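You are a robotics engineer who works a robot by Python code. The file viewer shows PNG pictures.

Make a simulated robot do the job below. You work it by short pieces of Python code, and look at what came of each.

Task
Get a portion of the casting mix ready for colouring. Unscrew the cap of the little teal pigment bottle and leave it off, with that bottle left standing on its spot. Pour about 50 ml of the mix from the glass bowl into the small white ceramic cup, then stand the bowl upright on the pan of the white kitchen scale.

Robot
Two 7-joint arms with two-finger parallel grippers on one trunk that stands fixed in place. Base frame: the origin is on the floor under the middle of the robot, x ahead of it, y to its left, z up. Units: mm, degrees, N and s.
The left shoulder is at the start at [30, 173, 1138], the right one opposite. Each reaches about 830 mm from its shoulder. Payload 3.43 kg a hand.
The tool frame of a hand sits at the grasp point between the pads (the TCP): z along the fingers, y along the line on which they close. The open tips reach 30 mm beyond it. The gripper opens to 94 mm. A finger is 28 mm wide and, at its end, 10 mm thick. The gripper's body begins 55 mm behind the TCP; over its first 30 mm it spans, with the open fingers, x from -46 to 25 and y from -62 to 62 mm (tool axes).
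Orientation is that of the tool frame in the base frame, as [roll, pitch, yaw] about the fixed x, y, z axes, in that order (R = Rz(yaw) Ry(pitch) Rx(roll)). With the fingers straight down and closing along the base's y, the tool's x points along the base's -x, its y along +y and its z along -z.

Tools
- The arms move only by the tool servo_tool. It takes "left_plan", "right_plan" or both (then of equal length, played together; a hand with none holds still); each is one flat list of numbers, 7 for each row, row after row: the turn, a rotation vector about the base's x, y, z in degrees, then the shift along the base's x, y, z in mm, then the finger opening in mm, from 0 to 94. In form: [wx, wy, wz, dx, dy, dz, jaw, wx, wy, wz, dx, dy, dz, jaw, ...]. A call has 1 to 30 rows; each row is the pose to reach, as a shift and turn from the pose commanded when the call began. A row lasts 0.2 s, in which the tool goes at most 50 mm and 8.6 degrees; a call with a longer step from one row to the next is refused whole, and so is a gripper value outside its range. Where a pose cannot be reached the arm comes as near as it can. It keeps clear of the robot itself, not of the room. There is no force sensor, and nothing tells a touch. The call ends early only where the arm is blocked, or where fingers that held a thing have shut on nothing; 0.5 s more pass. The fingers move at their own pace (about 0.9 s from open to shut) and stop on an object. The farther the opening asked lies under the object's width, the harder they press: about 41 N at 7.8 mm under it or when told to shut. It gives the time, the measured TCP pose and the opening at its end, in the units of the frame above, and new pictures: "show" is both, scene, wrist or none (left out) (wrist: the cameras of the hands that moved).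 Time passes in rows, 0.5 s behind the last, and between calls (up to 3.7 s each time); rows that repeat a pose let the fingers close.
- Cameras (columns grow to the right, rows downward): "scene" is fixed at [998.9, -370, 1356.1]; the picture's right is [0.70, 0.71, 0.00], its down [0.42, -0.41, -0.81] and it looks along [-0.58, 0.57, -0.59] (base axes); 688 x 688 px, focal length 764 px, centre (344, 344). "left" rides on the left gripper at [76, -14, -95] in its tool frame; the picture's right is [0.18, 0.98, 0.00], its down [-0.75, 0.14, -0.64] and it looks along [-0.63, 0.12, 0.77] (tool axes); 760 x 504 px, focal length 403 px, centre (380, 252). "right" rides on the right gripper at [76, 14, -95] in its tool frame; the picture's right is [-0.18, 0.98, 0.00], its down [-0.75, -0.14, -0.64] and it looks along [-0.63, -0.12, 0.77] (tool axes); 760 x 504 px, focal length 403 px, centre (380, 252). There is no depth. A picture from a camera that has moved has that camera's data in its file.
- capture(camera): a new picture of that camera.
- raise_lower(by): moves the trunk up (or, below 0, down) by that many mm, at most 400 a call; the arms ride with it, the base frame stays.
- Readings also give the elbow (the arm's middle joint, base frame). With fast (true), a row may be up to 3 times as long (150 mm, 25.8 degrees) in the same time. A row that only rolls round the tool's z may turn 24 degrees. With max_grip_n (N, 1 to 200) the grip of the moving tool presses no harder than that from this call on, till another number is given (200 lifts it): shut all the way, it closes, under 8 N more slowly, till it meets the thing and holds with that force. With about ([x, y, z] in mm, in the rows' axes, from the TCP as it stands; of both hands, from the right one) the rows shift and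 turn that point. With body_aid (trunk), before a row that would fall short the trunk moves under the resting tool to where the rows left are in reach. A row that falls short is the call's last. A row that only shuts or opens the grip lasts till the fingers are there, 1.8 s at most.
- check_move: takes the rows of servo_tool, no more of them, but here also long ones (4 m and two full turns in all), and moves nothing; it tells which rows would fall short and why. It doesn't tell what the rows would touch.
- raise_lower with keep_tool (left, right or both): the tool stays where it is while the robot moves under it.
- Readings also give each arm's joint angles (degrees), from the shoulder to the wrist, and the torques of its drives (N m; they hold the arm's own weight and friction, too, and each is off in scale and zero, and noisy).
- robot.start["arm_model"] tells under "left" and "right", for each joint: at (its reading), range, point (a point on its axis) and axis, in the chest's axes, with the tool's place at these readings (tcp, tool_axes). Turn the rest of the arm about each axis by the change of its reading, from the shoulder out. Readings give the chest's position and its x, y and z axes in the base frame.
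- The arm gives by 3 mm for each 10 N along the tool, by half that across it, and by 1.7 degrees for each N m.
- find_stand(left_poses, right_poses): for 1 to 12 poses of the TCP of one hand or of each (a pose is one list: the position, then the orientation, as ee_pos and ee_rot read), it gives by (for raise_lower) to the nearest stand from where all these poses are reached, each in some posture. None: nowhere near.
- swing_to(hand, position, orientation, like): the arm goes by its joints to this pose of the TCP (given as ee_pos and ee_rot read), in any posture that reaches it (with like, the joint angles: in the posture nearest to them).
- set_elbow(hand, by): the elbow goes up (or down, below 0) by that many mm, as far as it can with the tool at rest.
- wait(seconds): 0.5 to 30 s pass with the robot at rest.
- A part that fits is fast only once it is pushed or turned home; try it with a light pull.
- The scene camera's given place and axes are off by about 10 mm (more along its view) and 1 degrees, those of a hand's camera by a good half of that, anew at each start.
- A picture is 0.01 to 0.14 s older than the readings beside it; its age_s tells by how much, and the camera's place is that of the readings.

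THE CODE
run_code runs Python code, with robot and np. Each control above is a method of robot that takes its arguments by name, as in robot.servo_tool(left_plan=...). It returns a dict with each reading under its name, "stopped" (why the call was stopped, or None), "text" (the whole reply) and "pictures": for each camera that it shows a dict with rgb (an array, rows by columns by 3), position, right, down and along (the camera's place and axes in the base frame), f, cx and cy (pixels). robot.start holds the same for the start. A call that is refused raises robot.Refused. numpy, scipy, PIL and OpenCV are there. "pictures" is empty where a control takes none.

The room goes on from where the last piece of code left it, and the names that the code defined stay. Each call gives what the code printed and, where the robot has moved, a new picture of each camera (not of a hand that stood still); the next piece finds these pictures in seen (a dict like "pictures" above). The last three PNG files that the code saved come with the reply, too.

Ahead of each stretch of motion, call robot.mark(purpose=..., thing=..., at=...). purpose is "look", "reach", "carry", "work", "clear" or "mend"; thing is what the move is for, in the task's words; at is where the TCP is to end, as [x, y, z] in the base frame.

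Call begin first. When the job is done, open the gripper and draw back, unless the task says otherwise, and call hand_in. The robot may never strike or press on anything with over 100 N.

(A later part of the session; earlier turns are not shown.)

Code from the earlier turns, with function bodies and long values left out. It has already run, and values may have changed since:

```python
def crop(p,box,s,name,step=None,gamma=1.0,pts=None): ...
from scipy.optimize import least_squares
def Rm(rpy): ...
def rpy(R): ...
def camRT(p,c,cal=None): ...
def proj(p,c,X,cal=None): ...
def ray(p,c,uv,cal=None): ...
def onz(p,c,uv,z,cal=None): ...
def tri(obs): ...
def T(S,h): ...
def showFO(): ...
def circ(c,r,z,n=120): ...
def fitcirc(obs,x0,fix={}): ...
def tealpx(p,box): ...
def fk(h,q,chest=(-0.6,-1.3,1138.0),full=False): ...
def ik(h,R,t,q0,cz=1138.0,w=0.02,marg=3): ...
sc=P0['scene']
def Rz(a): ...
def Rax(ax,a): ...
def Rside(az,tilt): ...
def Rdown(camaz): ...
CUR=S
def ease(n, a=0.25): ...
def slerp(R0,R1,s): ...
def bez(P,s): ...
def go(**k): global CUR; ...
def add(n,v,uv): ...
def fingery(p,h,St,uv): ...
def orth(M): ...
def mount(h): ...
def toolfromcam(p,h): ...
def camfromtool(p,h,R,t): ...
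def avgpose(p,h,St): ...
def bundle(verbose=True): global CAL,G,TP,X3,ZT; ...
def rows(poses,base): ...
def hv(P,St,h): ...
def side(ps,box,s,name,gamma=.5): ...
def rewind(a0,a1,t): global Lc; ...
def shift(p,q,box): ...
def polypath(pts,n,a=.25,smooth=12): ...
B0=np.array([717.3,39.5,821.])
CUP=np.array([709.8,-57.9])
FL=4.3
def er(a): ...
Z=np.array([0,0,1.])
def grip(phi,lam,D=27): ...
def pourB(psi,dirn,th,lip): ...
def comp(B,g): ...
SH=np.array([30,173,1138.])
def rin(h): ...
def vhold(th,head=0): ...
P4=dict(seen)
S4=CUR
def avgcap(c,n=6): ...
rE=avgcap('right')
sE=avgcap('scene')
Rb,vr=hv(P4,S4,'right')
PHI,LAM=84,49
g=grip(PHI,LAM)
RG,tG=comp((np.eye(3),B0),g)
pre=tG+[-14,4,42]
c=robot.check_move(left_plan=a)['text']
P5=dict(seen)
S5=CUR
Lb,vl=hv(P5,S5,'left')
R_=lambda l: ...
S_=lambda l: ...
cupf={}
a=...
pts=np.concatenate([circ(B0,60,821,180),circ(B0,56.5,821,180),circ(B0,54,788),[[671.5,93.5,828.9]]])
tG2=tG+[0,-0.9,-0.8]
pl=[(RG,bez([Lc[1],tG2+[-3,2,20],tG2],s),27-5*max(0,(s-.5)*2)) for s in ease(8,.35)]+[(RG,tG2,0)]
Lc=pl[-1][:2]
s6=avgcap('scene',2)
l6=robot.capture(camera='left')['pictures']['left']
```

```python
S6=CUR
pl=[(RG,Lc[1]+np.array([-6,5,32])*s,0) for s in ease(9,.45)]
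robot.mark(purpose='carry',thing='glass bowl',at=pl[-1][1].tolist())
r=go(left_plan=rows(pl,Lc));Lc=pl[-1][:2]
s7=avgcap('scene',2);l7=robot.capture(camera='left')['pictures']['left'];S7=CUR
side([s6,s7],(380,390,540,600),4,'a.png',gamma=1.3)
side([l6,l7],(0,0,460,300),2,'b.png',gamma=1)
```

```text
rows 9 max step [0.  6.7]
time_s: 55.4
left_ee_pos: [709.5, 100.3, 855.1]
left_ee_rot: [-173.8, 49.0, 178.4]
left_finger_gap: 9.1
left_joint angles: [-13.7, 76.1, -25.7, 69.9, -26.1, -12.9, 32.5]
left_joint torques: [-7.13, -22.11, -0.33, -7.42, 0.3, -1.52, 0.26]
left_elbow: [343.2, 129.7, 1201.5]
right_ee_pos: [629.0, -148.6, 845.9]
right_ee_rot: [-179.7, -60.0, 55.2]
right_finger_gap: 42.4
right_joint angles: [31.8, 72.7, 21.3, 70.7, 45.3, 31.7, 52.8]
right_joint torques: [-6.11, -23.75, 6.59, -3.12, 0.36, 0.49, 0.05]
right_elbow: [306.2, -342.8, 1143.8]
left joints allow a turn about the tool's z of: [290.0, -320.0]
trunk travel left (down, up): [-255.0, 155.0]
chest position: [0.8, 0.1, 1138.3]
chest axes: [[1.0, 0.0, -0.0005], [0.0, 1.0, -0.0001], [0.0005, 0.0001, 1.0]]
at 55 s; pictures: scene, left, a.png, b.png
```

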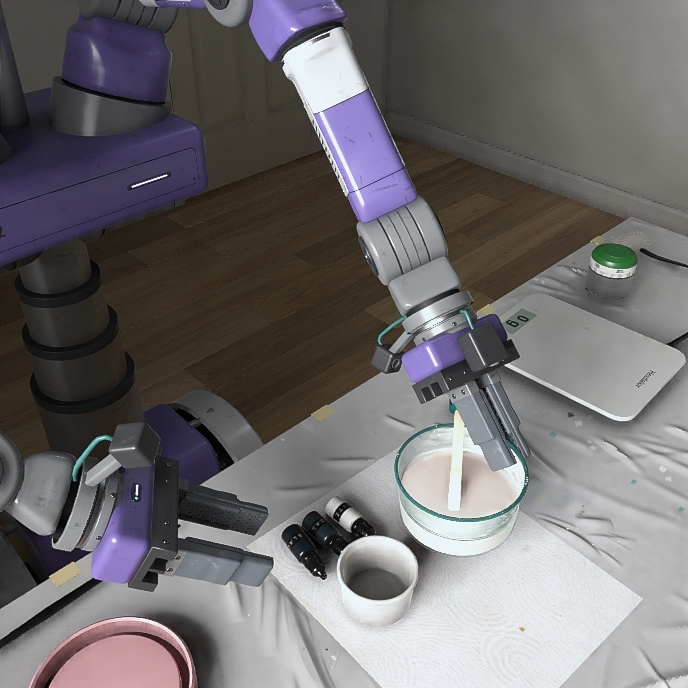

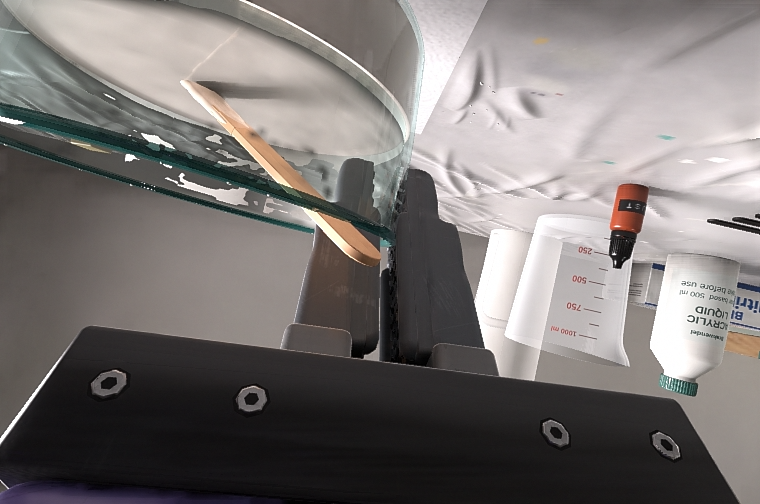

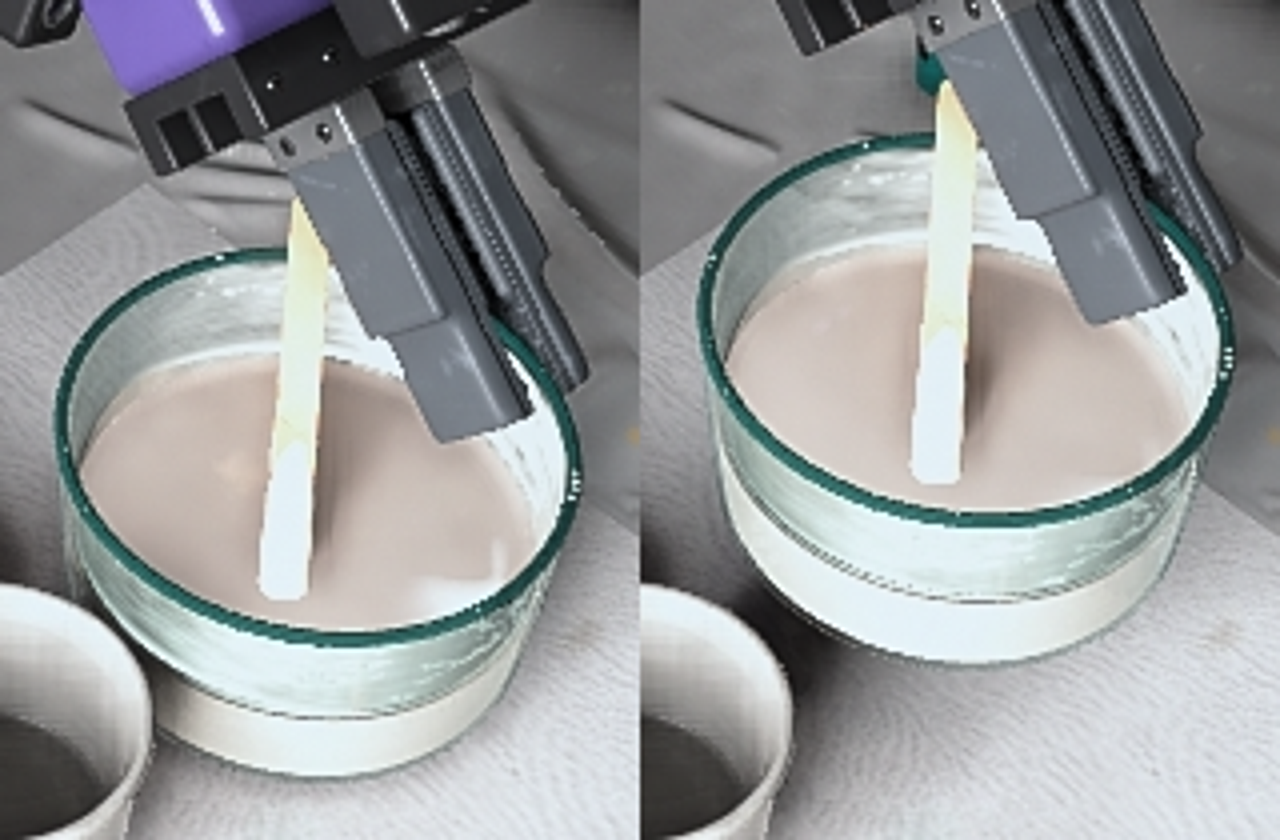

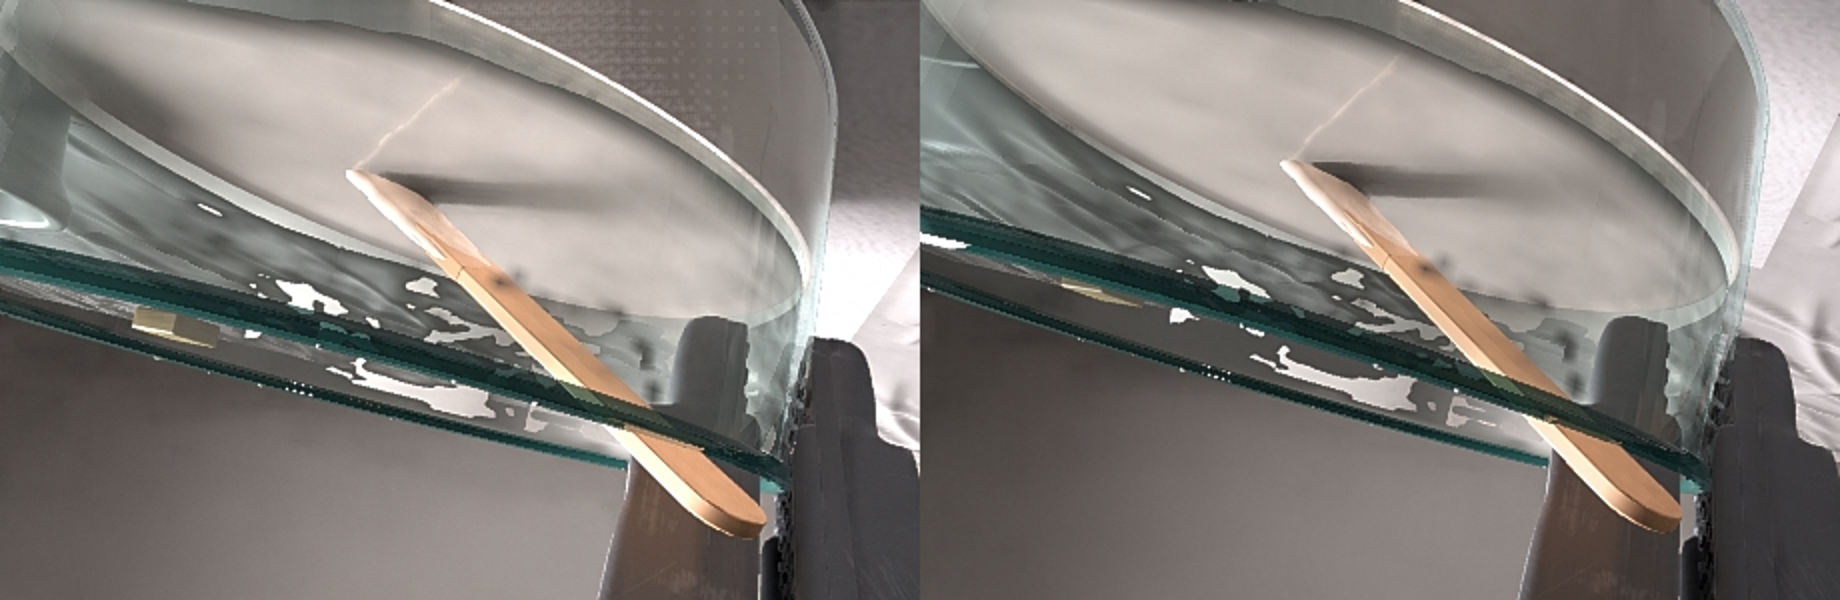

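```python
from scipy.spatial import cKDTree
def rimpts(c,n,r=58.1,N=1440):
    n=n/np.linalg.norm(n);u=np.cross([0,1,0],n);u/=np.linalg.norm(u);v=np.cross(n,u);a=np.linspace(0,2*np.pi,N,endpoint=False)
    return c+r*(np.cos(a)[:,None]*u+np.sin(a)[:,None]*v)
def tealmask(p,c):
    a=np.asarray(p['rgb'],float)
    m=((a[...,1]-a[...,0]>25)&(a[...,1]<150)) if c!='left' else ((a[...,1]>1.45*a[...,0]+4)&(a[...,1]<150))
    y,x=np.nonzero(m);return np.stack([x+.5,y+.5],-1)
def fitrim(views,c0,n0):
    D=[]
    for p,c in views:
        px=tealmask(p,c)
        if len(px)==0: continue
        d,_=cKDTree(proj(p,c,rimpts(c0,n0))).query(px);px=px[d<(7 if c=='scene' else 25)]
        if len(px)>20: D.append((p,c,px[::max(1,len(px)//500)]))
    def f(x):
        X=rimpts(x[:3],np.r_[x[3:],1]);r=[]
        for p,c,px in D:
            q=proj(p,c,X);d,i=cKDTree(q).query(px);t=q[(i+1)%len(q)]-q[i-1];t/=np.linalg.norm(t,axis=1,keepdims=True);e=px-q[i]
            r.append((e[:,0]*t[:,1]-e[:,1]*t[:,0])/(1 if c=='scene' else 4))
        return np.concatenate(r)
    s=least_squares(f,np.r_[c0,n0[:2]/n0[2]],loss='soft_l1',x_scale=[1,1,1,.02,.02]);n=np.r_[s.x[3:],1];n/=np.linalg.norm(n)
    print('rim',s.x[:3],'tilt %.1f dir %.0f'%(np.degrees(np.arccos(n[2])),np.degrees(np.arctan2(n[1],n[0]))%360),'rms %.2f'%np.std(s.fun),[len(d[2]) for d in D]);return s.x[:3],n
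fitrim([(sE,'scene'),vl],B0,Z)
tp6,v6=hv({'left':l6},S6,'left');c6,n6=fitrim([(s6,'scene'),v6],B0,Z)
tp7,v7=hv({'left':l7},S7,'left');c7,n7=fitrim([(s7,'scene'),v7],B0+[-6,5,29],Z)
fitrim([(s7,'scene')],B0+[-6,5,29],Z)
def align(n): ax=np.cross(Z,n);return Rax(ax,np.degrees(np.arcsin(np.linalg.norm(ax))))
Rb7=align(n7);gH=(Rb7.T@Lc[0],Rb7.T@(Lc[1]-c7))   # commanded hand pose in the bowl's frame
CUP=np.array([710.1,-57.9])
cuprim=circ(CUP,34.8,803,180)
def bowlsdf(B,X):
    q=(X-B[1])@B[0];r=np.hypot(q[:,0],q[:,1]);d=-q[:,2]
    a=(r-(59.9-d*np.tan(np.radians(FL))))+6;b=d-59.3+6
    return np.hypot(np.maximum(a,0),np.maximum(b,0))+np.minimum(np.maximum(a,b),0)-6
PSI,DIR=305,295
def PB(th,z,back=10): return pourB(PSI,DIR,th,np.r_[CUP,z]-back*er(DIR))
q=np.array(CUR['left_joint angles'])
for th,z in [(20,862),(26,856),(29,852),(32,849),(35,846),(38,843),(41,841),(44,839)]:
    B=PB(th,z);R,t=comp(B,gH);q,e=ik('left',R,t,q);print(th,z,'clear %.1f'%bowlsdf(B,cuprim).min(),t,int(np.linalg.norm(t-205*R[:,2]-SH)),q,round(e,1))
```

```text
rim [717.18  38.9  819.41] tilt 0.3 dir 29 rms 0.67 [507, 622]
rim [717.61  39.24 819.86] tilt 0.4 dir 102 rms 0.87 [885, 520]
rim [712.71  43.79 850.39] tilt 1.4 dir 241 rms 0.90 [905, 545]
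rim [710.42  47.21 846.11] tilt 1.5 dir 255 rms 0.94 [905]
20 862 clear 6.6 [691.42  53.16 902.34] 556 [-18.25  70.26 -18.23  66.95 -31.03  13.38  19.21] 0.0
26 856 clear 5.7 [693.43  48.85 906.42] 568 [-19.92  72.36 -18.8   61.65 -31.46  21.86  17.99] 0.0
29 852 clear 5.4 [694.6   46.34 907.26] 575 [-20.52  73.85 -18.94  58.4  -31.65  26.24  17.15] 0.0
32 849 clear 6.4 [695.87  43.61 908.95] 583 [-21.02  75.49 -18.98  54.73 -31.77  30.85  16.05] 0.0
35 846 clear 7.2 [697.25  40.66 910.47] 590 [-21.38  77.44 -18.96  50.47 -31.86  35.67  14.72] 0.0
38 843 clear 7.7 [698.73  37.5  911.82] 599 [-21.57  79.81 -18.9   45.43 -31.89  40.77  13.11] 0.0
41 841 clear 8.7 [700.3   34.13 913.98] 607 [-21.56  82.66 -18.76  39.24 -31.86  46.39  11.07] 0.0
44 839 clear 9.5 [701.95  30.57 915.93] 616 [-21.13  86.65 -18.53  30.66 -31.72  52.99   8.3 ] 0.0
at 55 s; pictures: none, as the robot has not moved
```

```python
Ba=(Rb7,c7);Bb=PB(27,857);print(Bb[1])
Bs=[(slerp(Ba[0],Bb[0],s**1.3),bez([Ba[1],Ba[1]+[-8,-4,32],Bb[1]],s)) for s in ease(22,.4)]
print(np.array([bowlsdf(B,cuprim).min() for B in Bs]))
pl=[(*comp(B,gH),0) for B in Bs]
a=rows(pl,Lc);c=robot.check_move(left_plan=rows(pl+[(*comp(PB(th,z),gH),0) for th,z in [(32,849),(38,843),(43,840)]],Lc))['text'];print(c)
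if c.startswith('every') and min(bowlsdf(B,cuprim).min() for B in Bs)>6:
    robot.mark(purpose='carry',thing='glass bowl',at=pl[-1][1].tolist())
    r=go(left_plan=a);Lc=pl[-1][:2]
def look(B):
    s=robot.capture(camera='scene')['pictures']['scene'];cl=robot.capture(camera='left');l=cl['pictures']['left'];rr=robot.capture(camera='right')['pictures']['right']
    tp,v=hv({'left':l},CUR,'left');c,n=fitrim([(s,'scene'),v],B[1],B[0][:,2]);X=rimpts(c,n,59);lip=X[X[:,2].argmin()];print('lip',lip,'rel cup',lip[:2]-CUP,'clear',bowlsdf((align(n),c),cuprim).min())
    crop(s,(290,400,500,640),5,'a.png',10);crop(rr,(220,0,520,170),4,'b.png',20)
    return s,l,rr
o=look(Bb)
```

```text
[683.66  -1.19 883.79]
[11.5  11.53 11.6  11.69 11.8  11.9  12.03 12.26 12.52 12.67 12.64 12.39 11.93 11.28 10.55  9.82  9.14  8.55  8.07  7.72  7.51  7.44]
rows 22 max step [2.4 6.1]
rows 25 max step [6.  7.4]
every row is in reach
time_s: 60.0
left_ee_pos: [693.9, 49.5, 909.1]
left_ee_rot: [163.1, 29.7, 153.8]
left_finger_gap: 8.9
left_joint angles: [-19.2, 71.9, -16.6, 61.3, -35.7, 23.6, 20.0]
left_joint torques: [-7.44, -21.69, 0.53, -7.88, -0.25, -0.82, 0.16]
left_elbow: [332.7, 108.5, 1234.2]
right_ee_pos: [628.9, -148.7, 846.0]
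right_ee_rot: [-179.7, -60.1, 55.2]
right_finger_gap: 42.4
right_joint angles: [31.8, 72.7, 21.3, 70.7, 45.3, 31.7, 52.8]
right_joint torques: [-5.77, -24.08, 6.31, -2.97, 0.3, 0.51, 0.09]
right_elbow: [307.0, -340.7, 1144.6]
left joints allow a turn about the tool's z of: [210.0, -210.0]
trunk travel left (down, up): [-255.0, 155.0]
chest position: [0.7, -0.0, 1138.3]
chest axes: [[1.0, 0.0, -0.0004], [0.0, 1.0, 0.0], [0.0004, 0.0, 1.0]]
rim [683.38   0.01 884.31] tilt 27.2 dir 294 rms 0.89 [581, 551]
lip [704.84 -47.86 857.33] rel cup [-5.26 10.04] clear 8.679857666973879
at 60 s; pictures: scene, left, a.png, b.png
```

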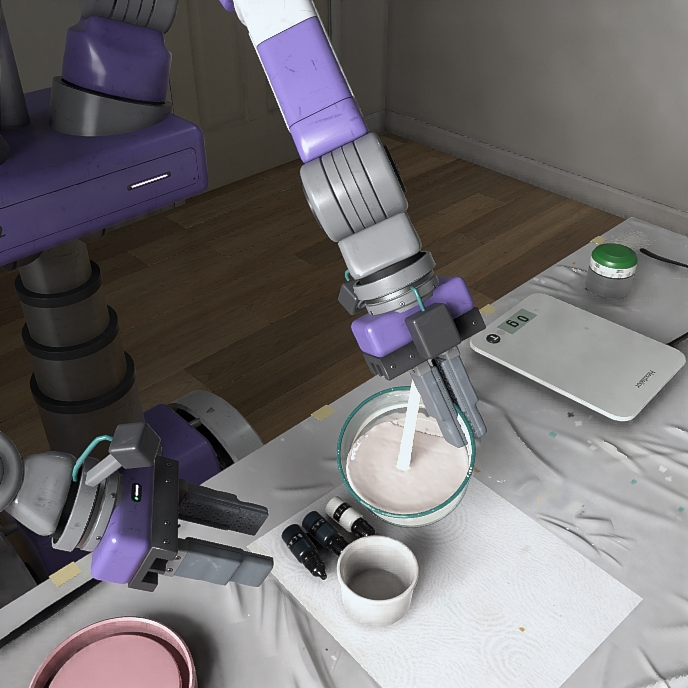

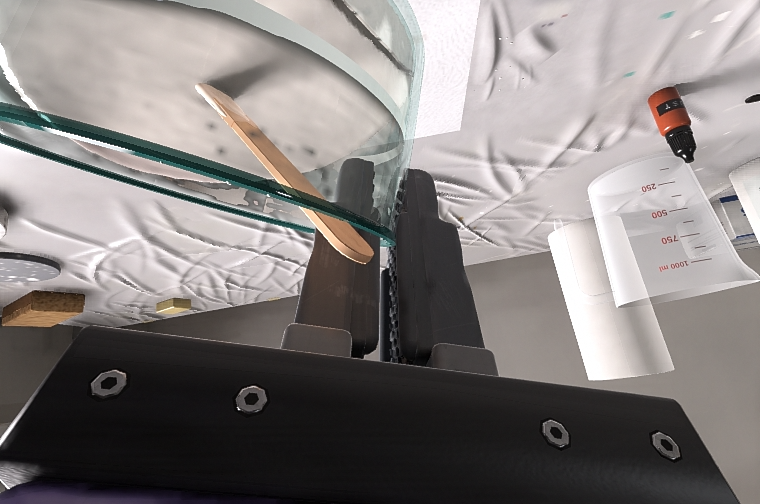

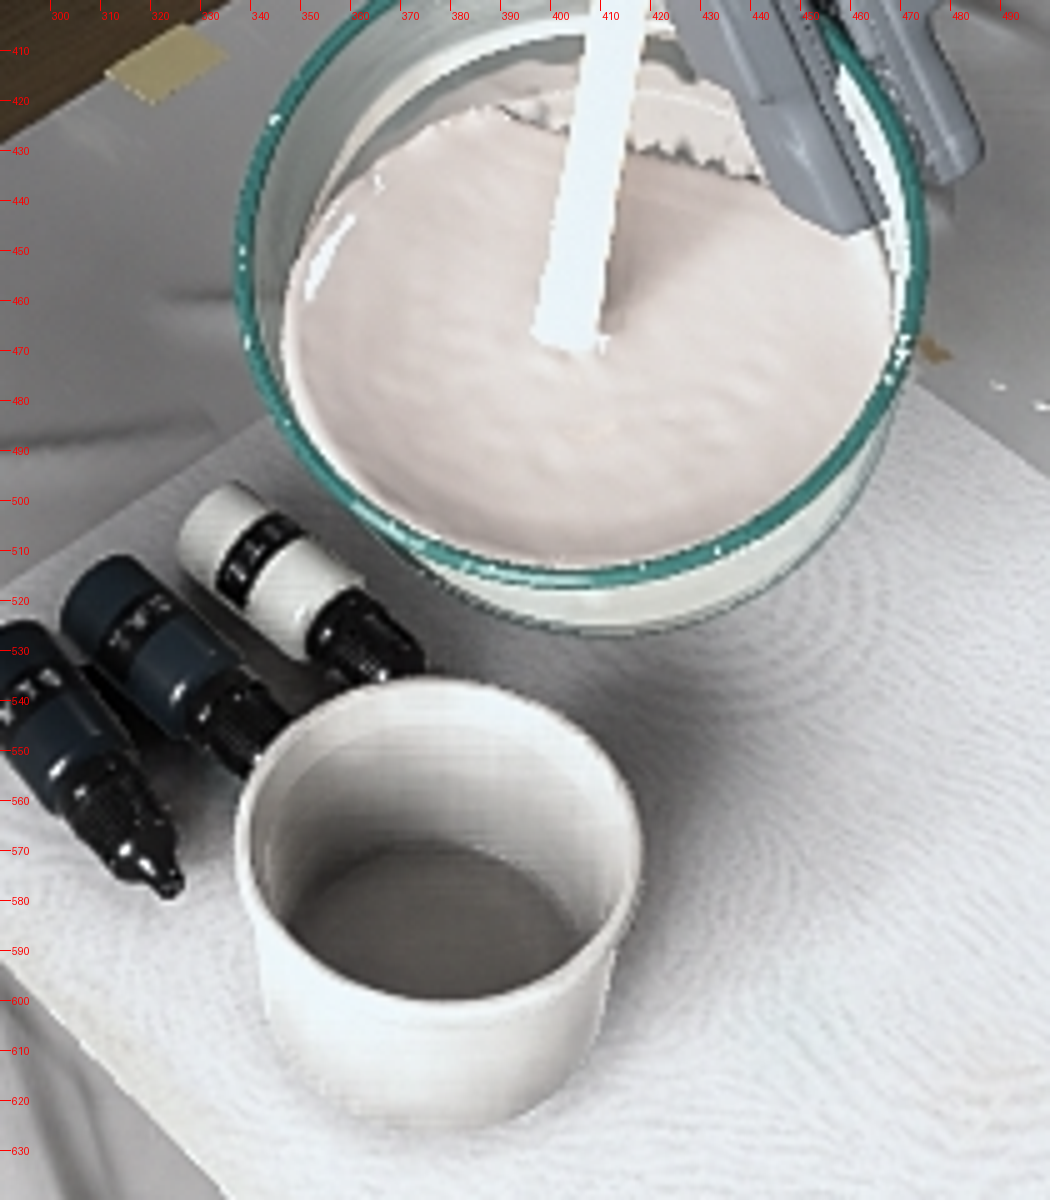

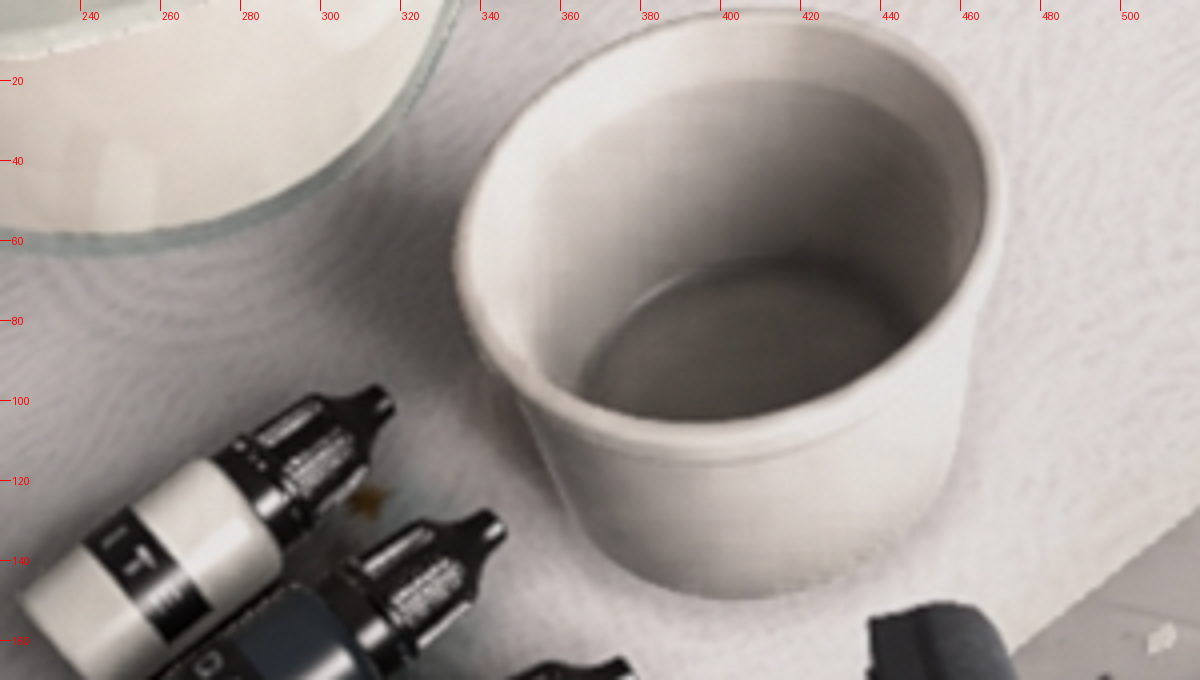

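```python
ST=np.array([27,857,10.]);LOG=[]
def tilt(th,z,back,n,a=.3,quiet=True):
    global ST,Lc,CUR
    tg=np.array([th,z,back],float);Bs=[PB(*(ST+(tg-ST)*s)) for s in ease(n,a)]
    cl=min(bowlsdf(B,cuprim).min() for B in Bs);assert cl>3,cl
    pl=[(*comp(B,gH),0) for B in Bs]
    CUR=robot.servo_tool(left_plan=rows(pl,Lc));Lc=pl[-1][:2];ST=tg
    print('t',CUR['time_s'],'stopped',CUR['stopped'],'gap',CUR['left_finger_gap'],'planned clear %.1f'%cl,CUR['left_joint torques'])
    return Bs[-1]
robot.mark(purpose='work',thing='casting mix from the glass bowl into the white cup',at=comp(PB(38,846,6),gH)[1].tolist())
B=tilt(32,853,4,12)
o=look(B);LOG.append((CUR['time_s'],ST.copy(),o))
```

```text
rows 12 max step [0.6 1.4]
t 63.1 stopped None gap 8.9 planned clear 5.3 [-7.64, -22.57, -0.48, -7.9, -0.45, -0.71, 0.15]
rim [686.39  -8.07 884.55] tilt 32.6 dir 295 rms 0.94 [620, 511]
lip [707.28 -53.19 852.79] rel cup [-2.82  4.71] clear 6.3535740657986555
at 63 s; pictures: scene, left, a.png, b.png
```

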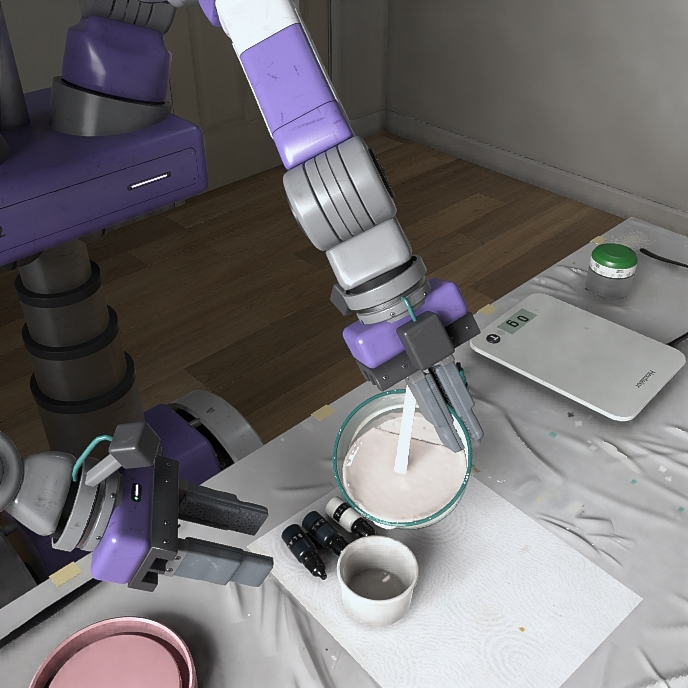

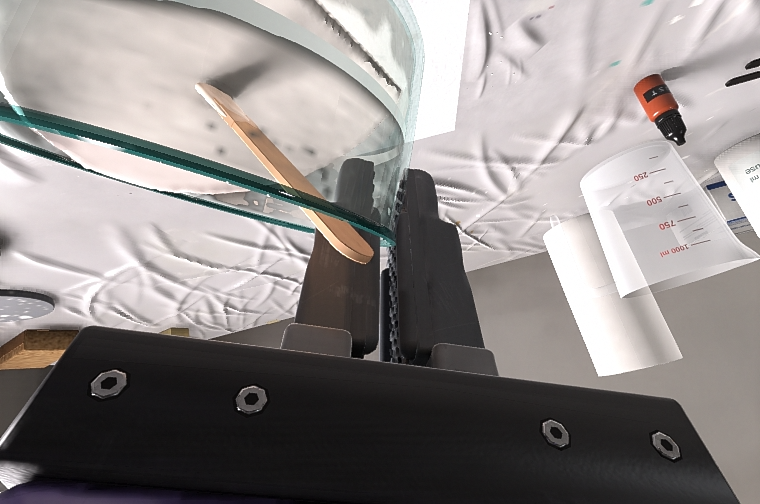

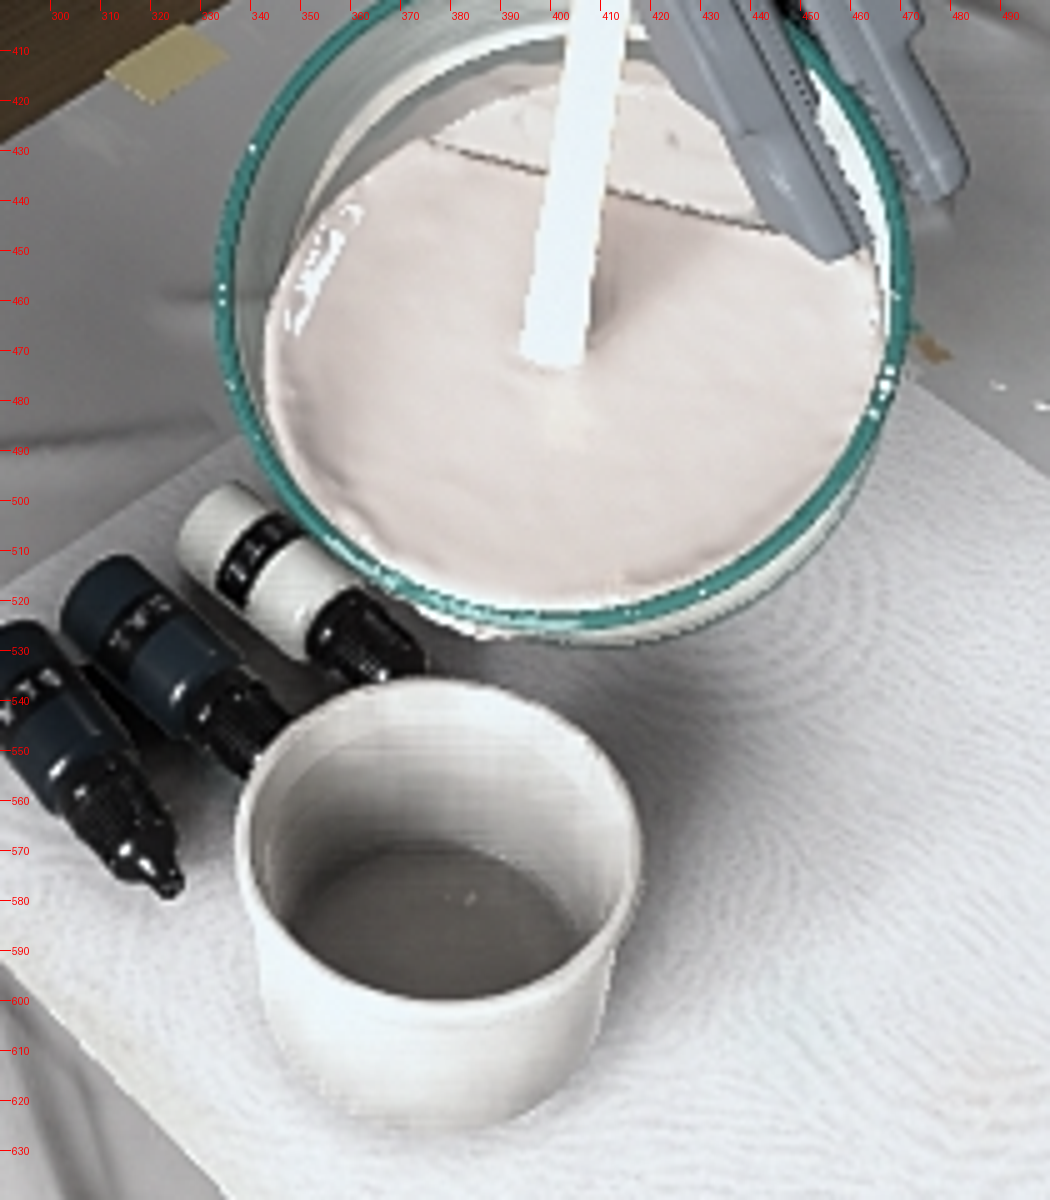

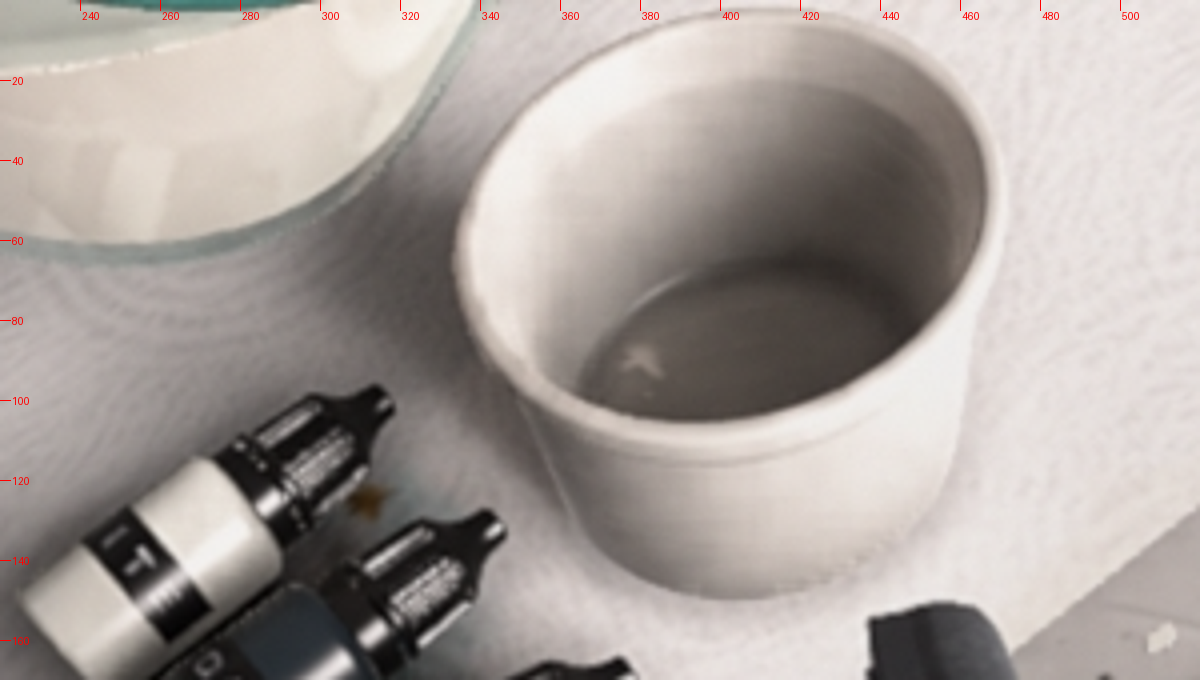

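```python
cc=robot.capture(camera='scene');print(cc['text'][:200])
s=avgcap('scene',3);rr=avgcap('right',3);l=robot.capture(camera='left')['pictures']['left']
side([o[0],seen['scene'],s],(345,500,425,610),6,'a.png',gamma=1.2)
side([o[2],rr],(300,0,480,130),4,'b.png',gamma=1)
side([o[1],l],(0,80,260,260),3,'c.png',gamma=1.6)
print(onz(*vr,(380,90),766)[:2]-CUP,onz(sc,'scene',(383,579),766)[:2]-CUP)
```

```text
taken
[-5.94 19.17] [-6.59 14.83]
at 68 s; pictures: a.png, b.png, c.png
```

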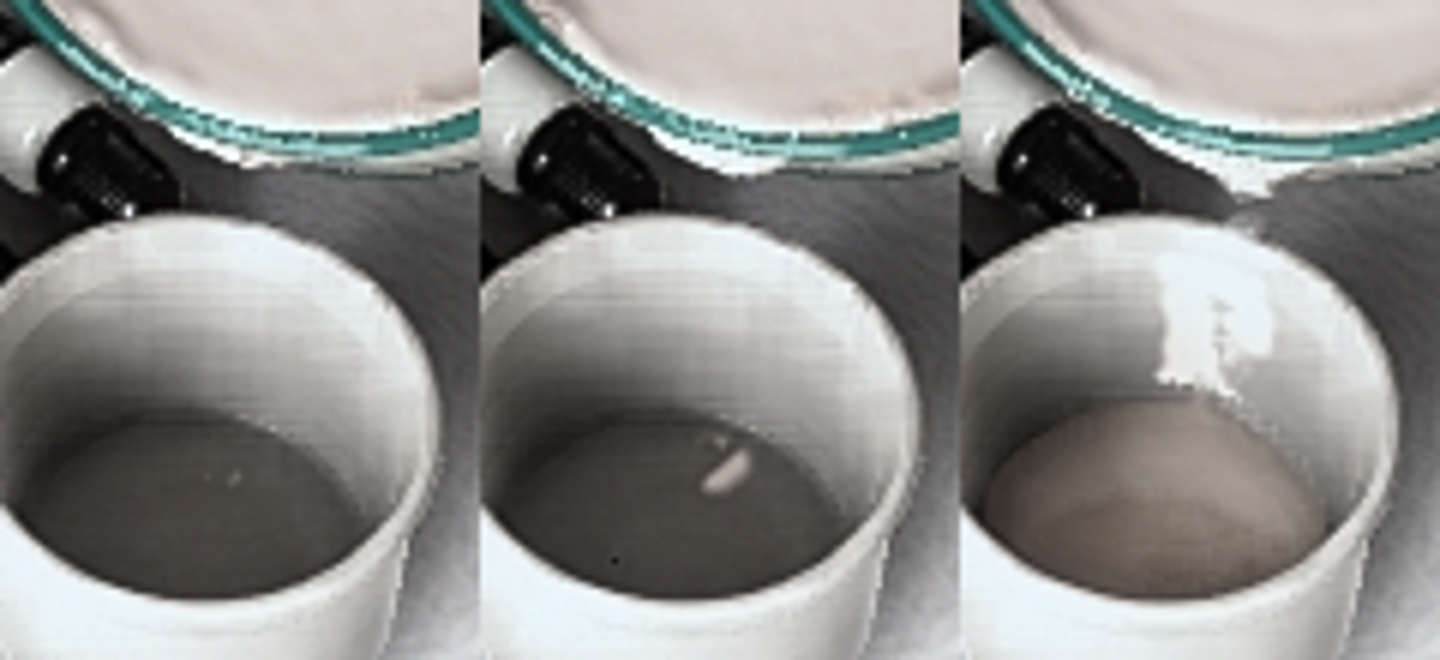

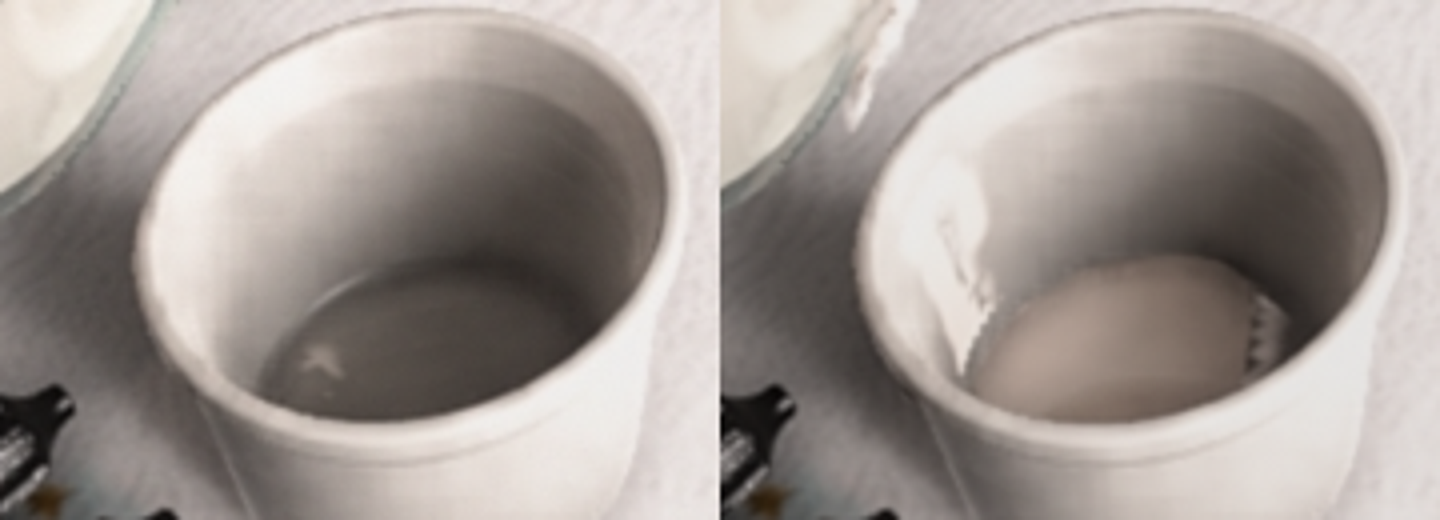

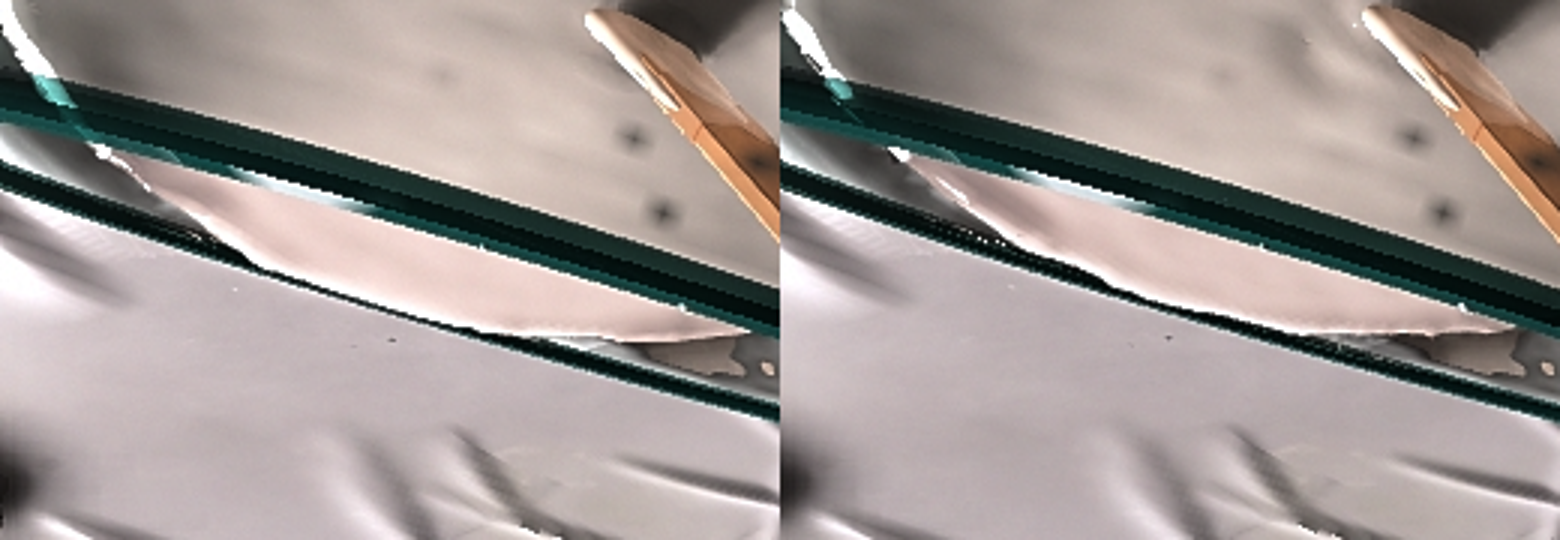

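```python
B=tilt(33,855,-9,6,.45)
rA=robot.capture(camera='right')['pictures']['right']
B=tilt(34.6,853.5,-10,6,.3)
rB=robot.capture(camera='right')['pictures']['right'];sB=robot.capture(camera='scene')['pictures']['scene']
def rcup(z): return 26.5+(z-767.3)*(28.8-26.5)/(797.3-767.3)
def vcup(z,zb=765.8): h=np.linspace(zb,z,50);return np.trapezoid(np.pi*rcup(h)**2,h)/1000-0.15
print([(z,round(vcup(z))) for z in range(770,800,3)])
lv=np.concatenate([circ(CUP,rcup(z),z,40) for z in (775,781,787)])
side([rA,rB],(300,0,480,130),4,'b.png',gamma=1)
crop(rB,(320,0,490,130),6,'c.png',10,pts=proj(*vr,lv))
crop(sB,(325,490,445,632),8,'a.png',10,pts=proj(sc,'scene',lv))
```

```text
rows 6 max step [0.3 4. ]
t 72.9 stopped None gap 8.9 planned clear 4.9 [-7.4, -22.84, -0.57, -8.03, -0.49, -0.78, 0.16]
rows 6 max step [0.4 0.7]
t 74.5 stopped None gap 8.9 planned clear 7.4 [-7.62, -24.07, -0.2, -8.14, -0.5, -0.65, 0.16]
[(770, 9), (773, 16), (776, 23), (779, 30), (782, 37), (785, 44), (788, 52), (791, 59), (794, 67), (797, 74)]
at 75 s; pictures: scene, left, b.png, c.png, a.png
```

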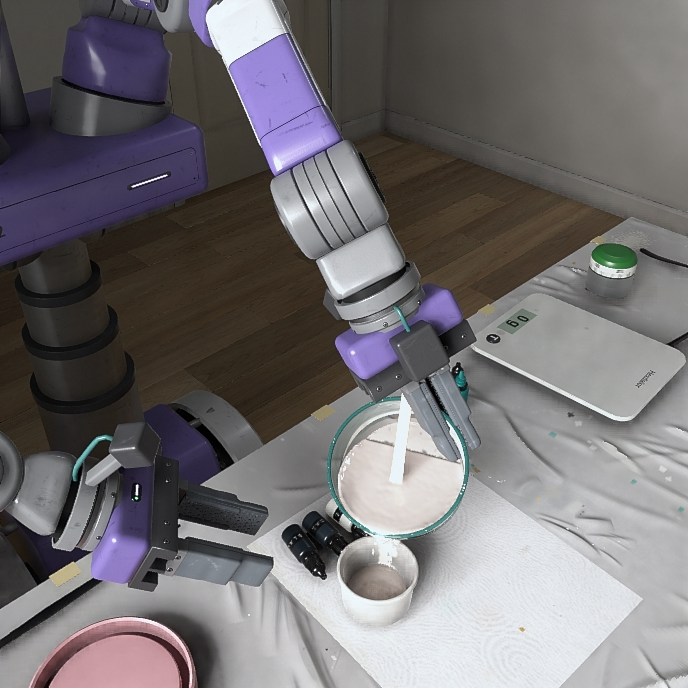

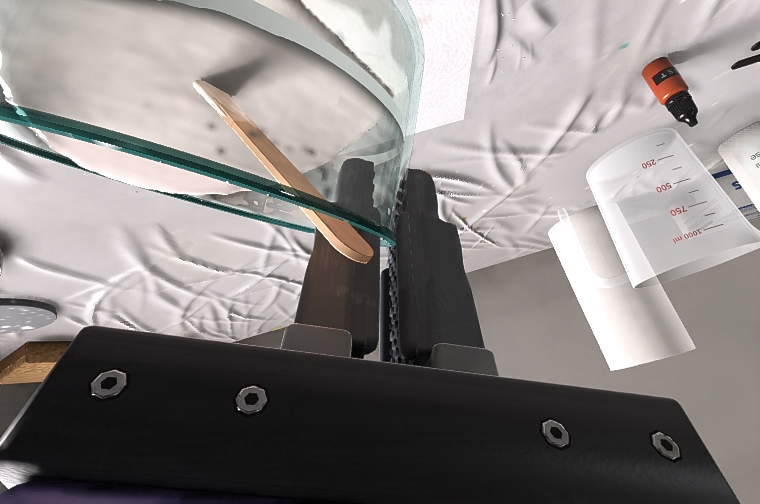

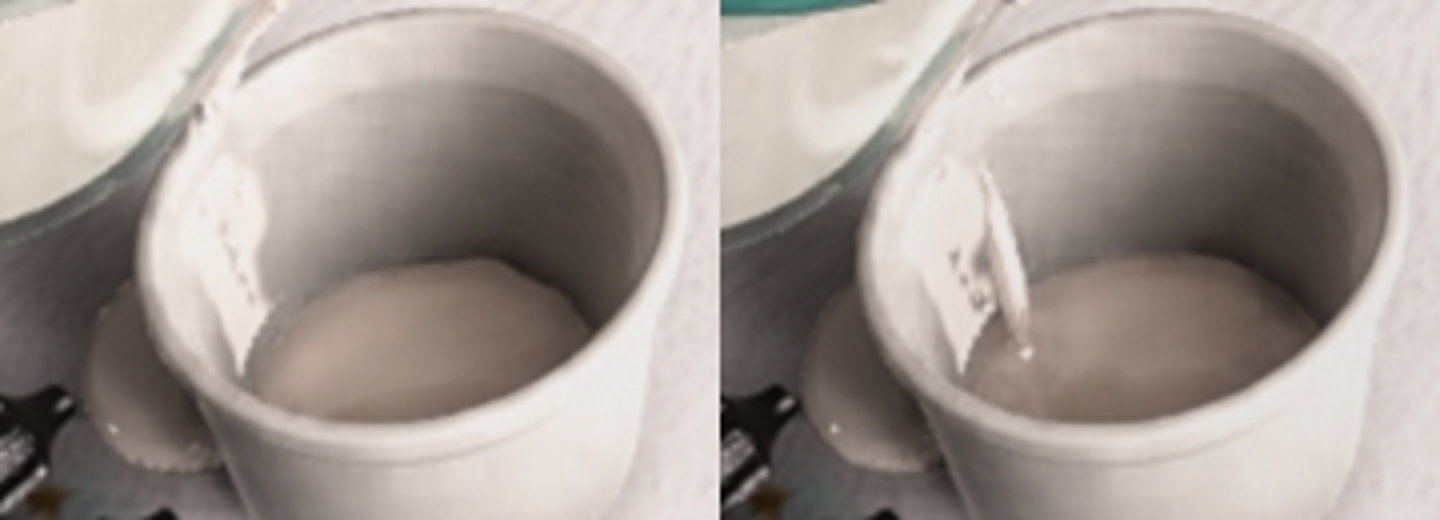

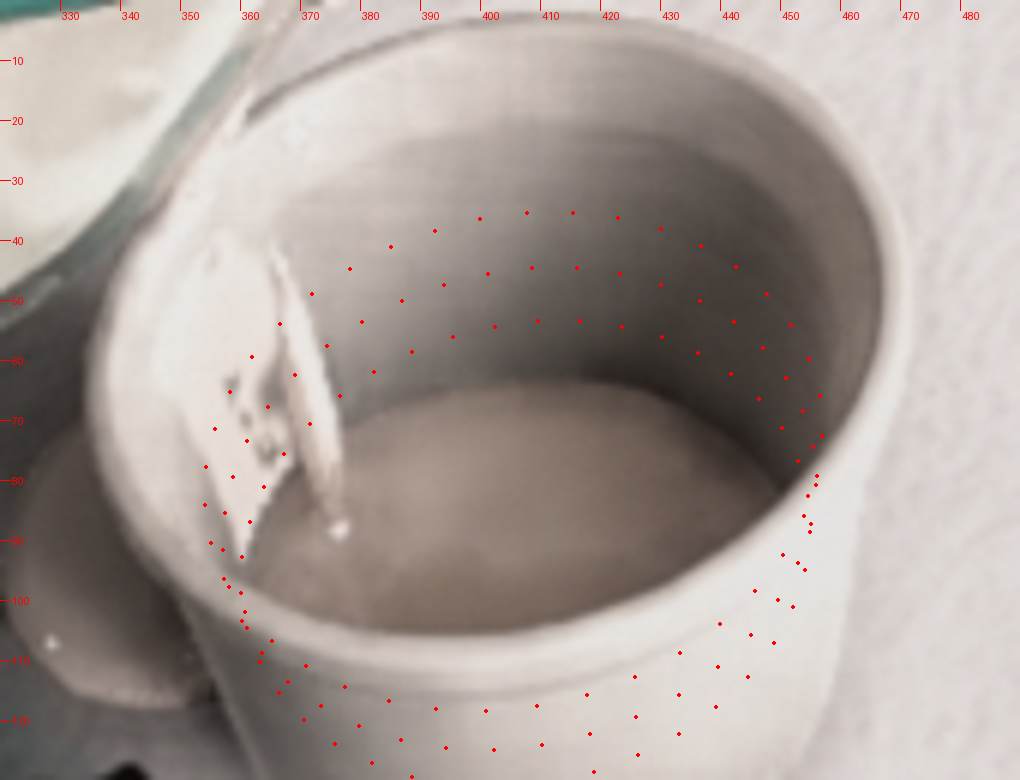

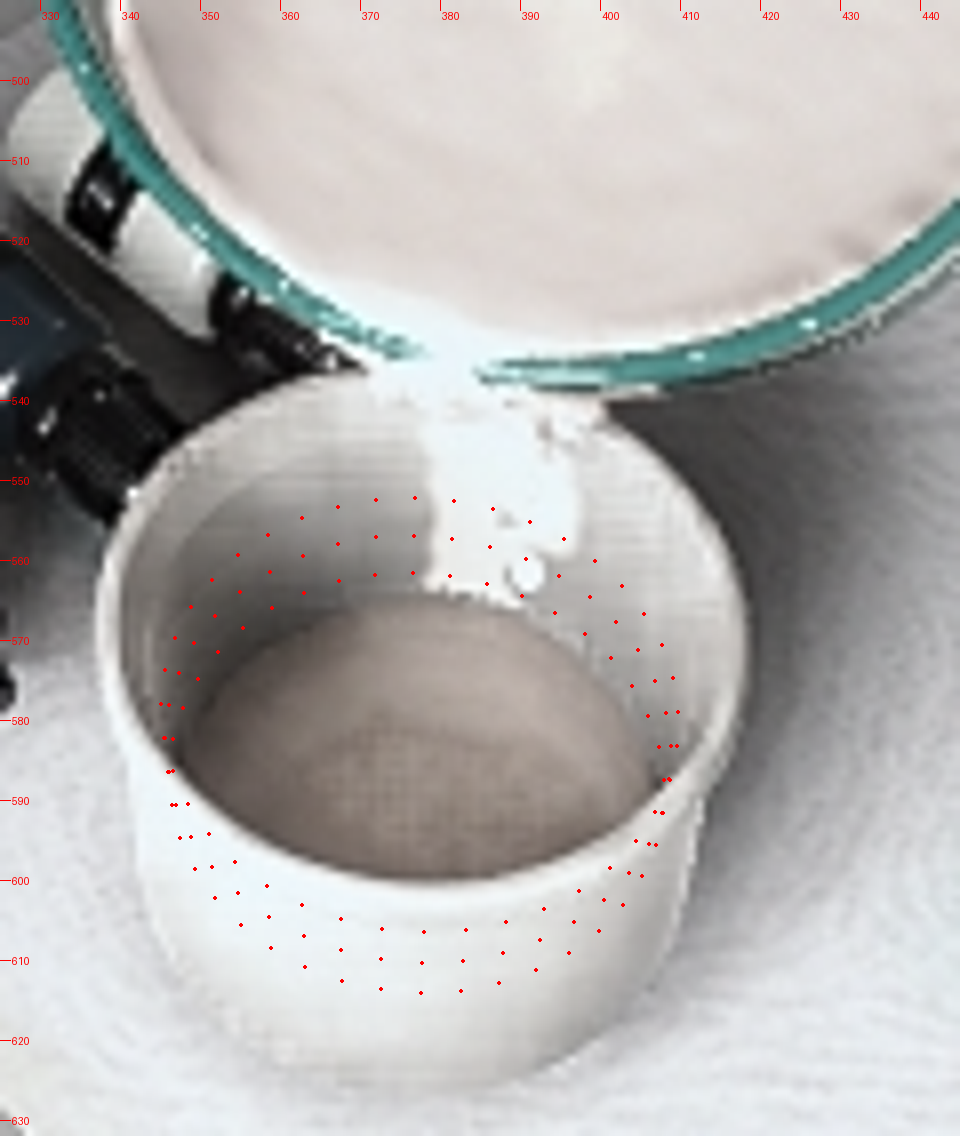

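```python
B=tilt(36.3,852,-20,5,.45)
rA=robot.capture(camera='right')['pictures']['right'];sB=robot.capture(camera='scene')['pictures']['scene']
crop(rA,(300,0,490,140),6,'c.png',10,pts=proj(*vr,lv))
crop(sB,(325,490,445,632),8,'a.png',10,pts=proj(sc,'scene',lv))
```

```text
rows 5 max step [0.6 4.2]
t 79.6 stopped None gap 8.9 planned clear 7.6 [-7.82, -23.35, -0.14, -8.71, -0.55, -0.59, 0.13]
at 80 s; pictures: scene, left, c.png, a.png
```

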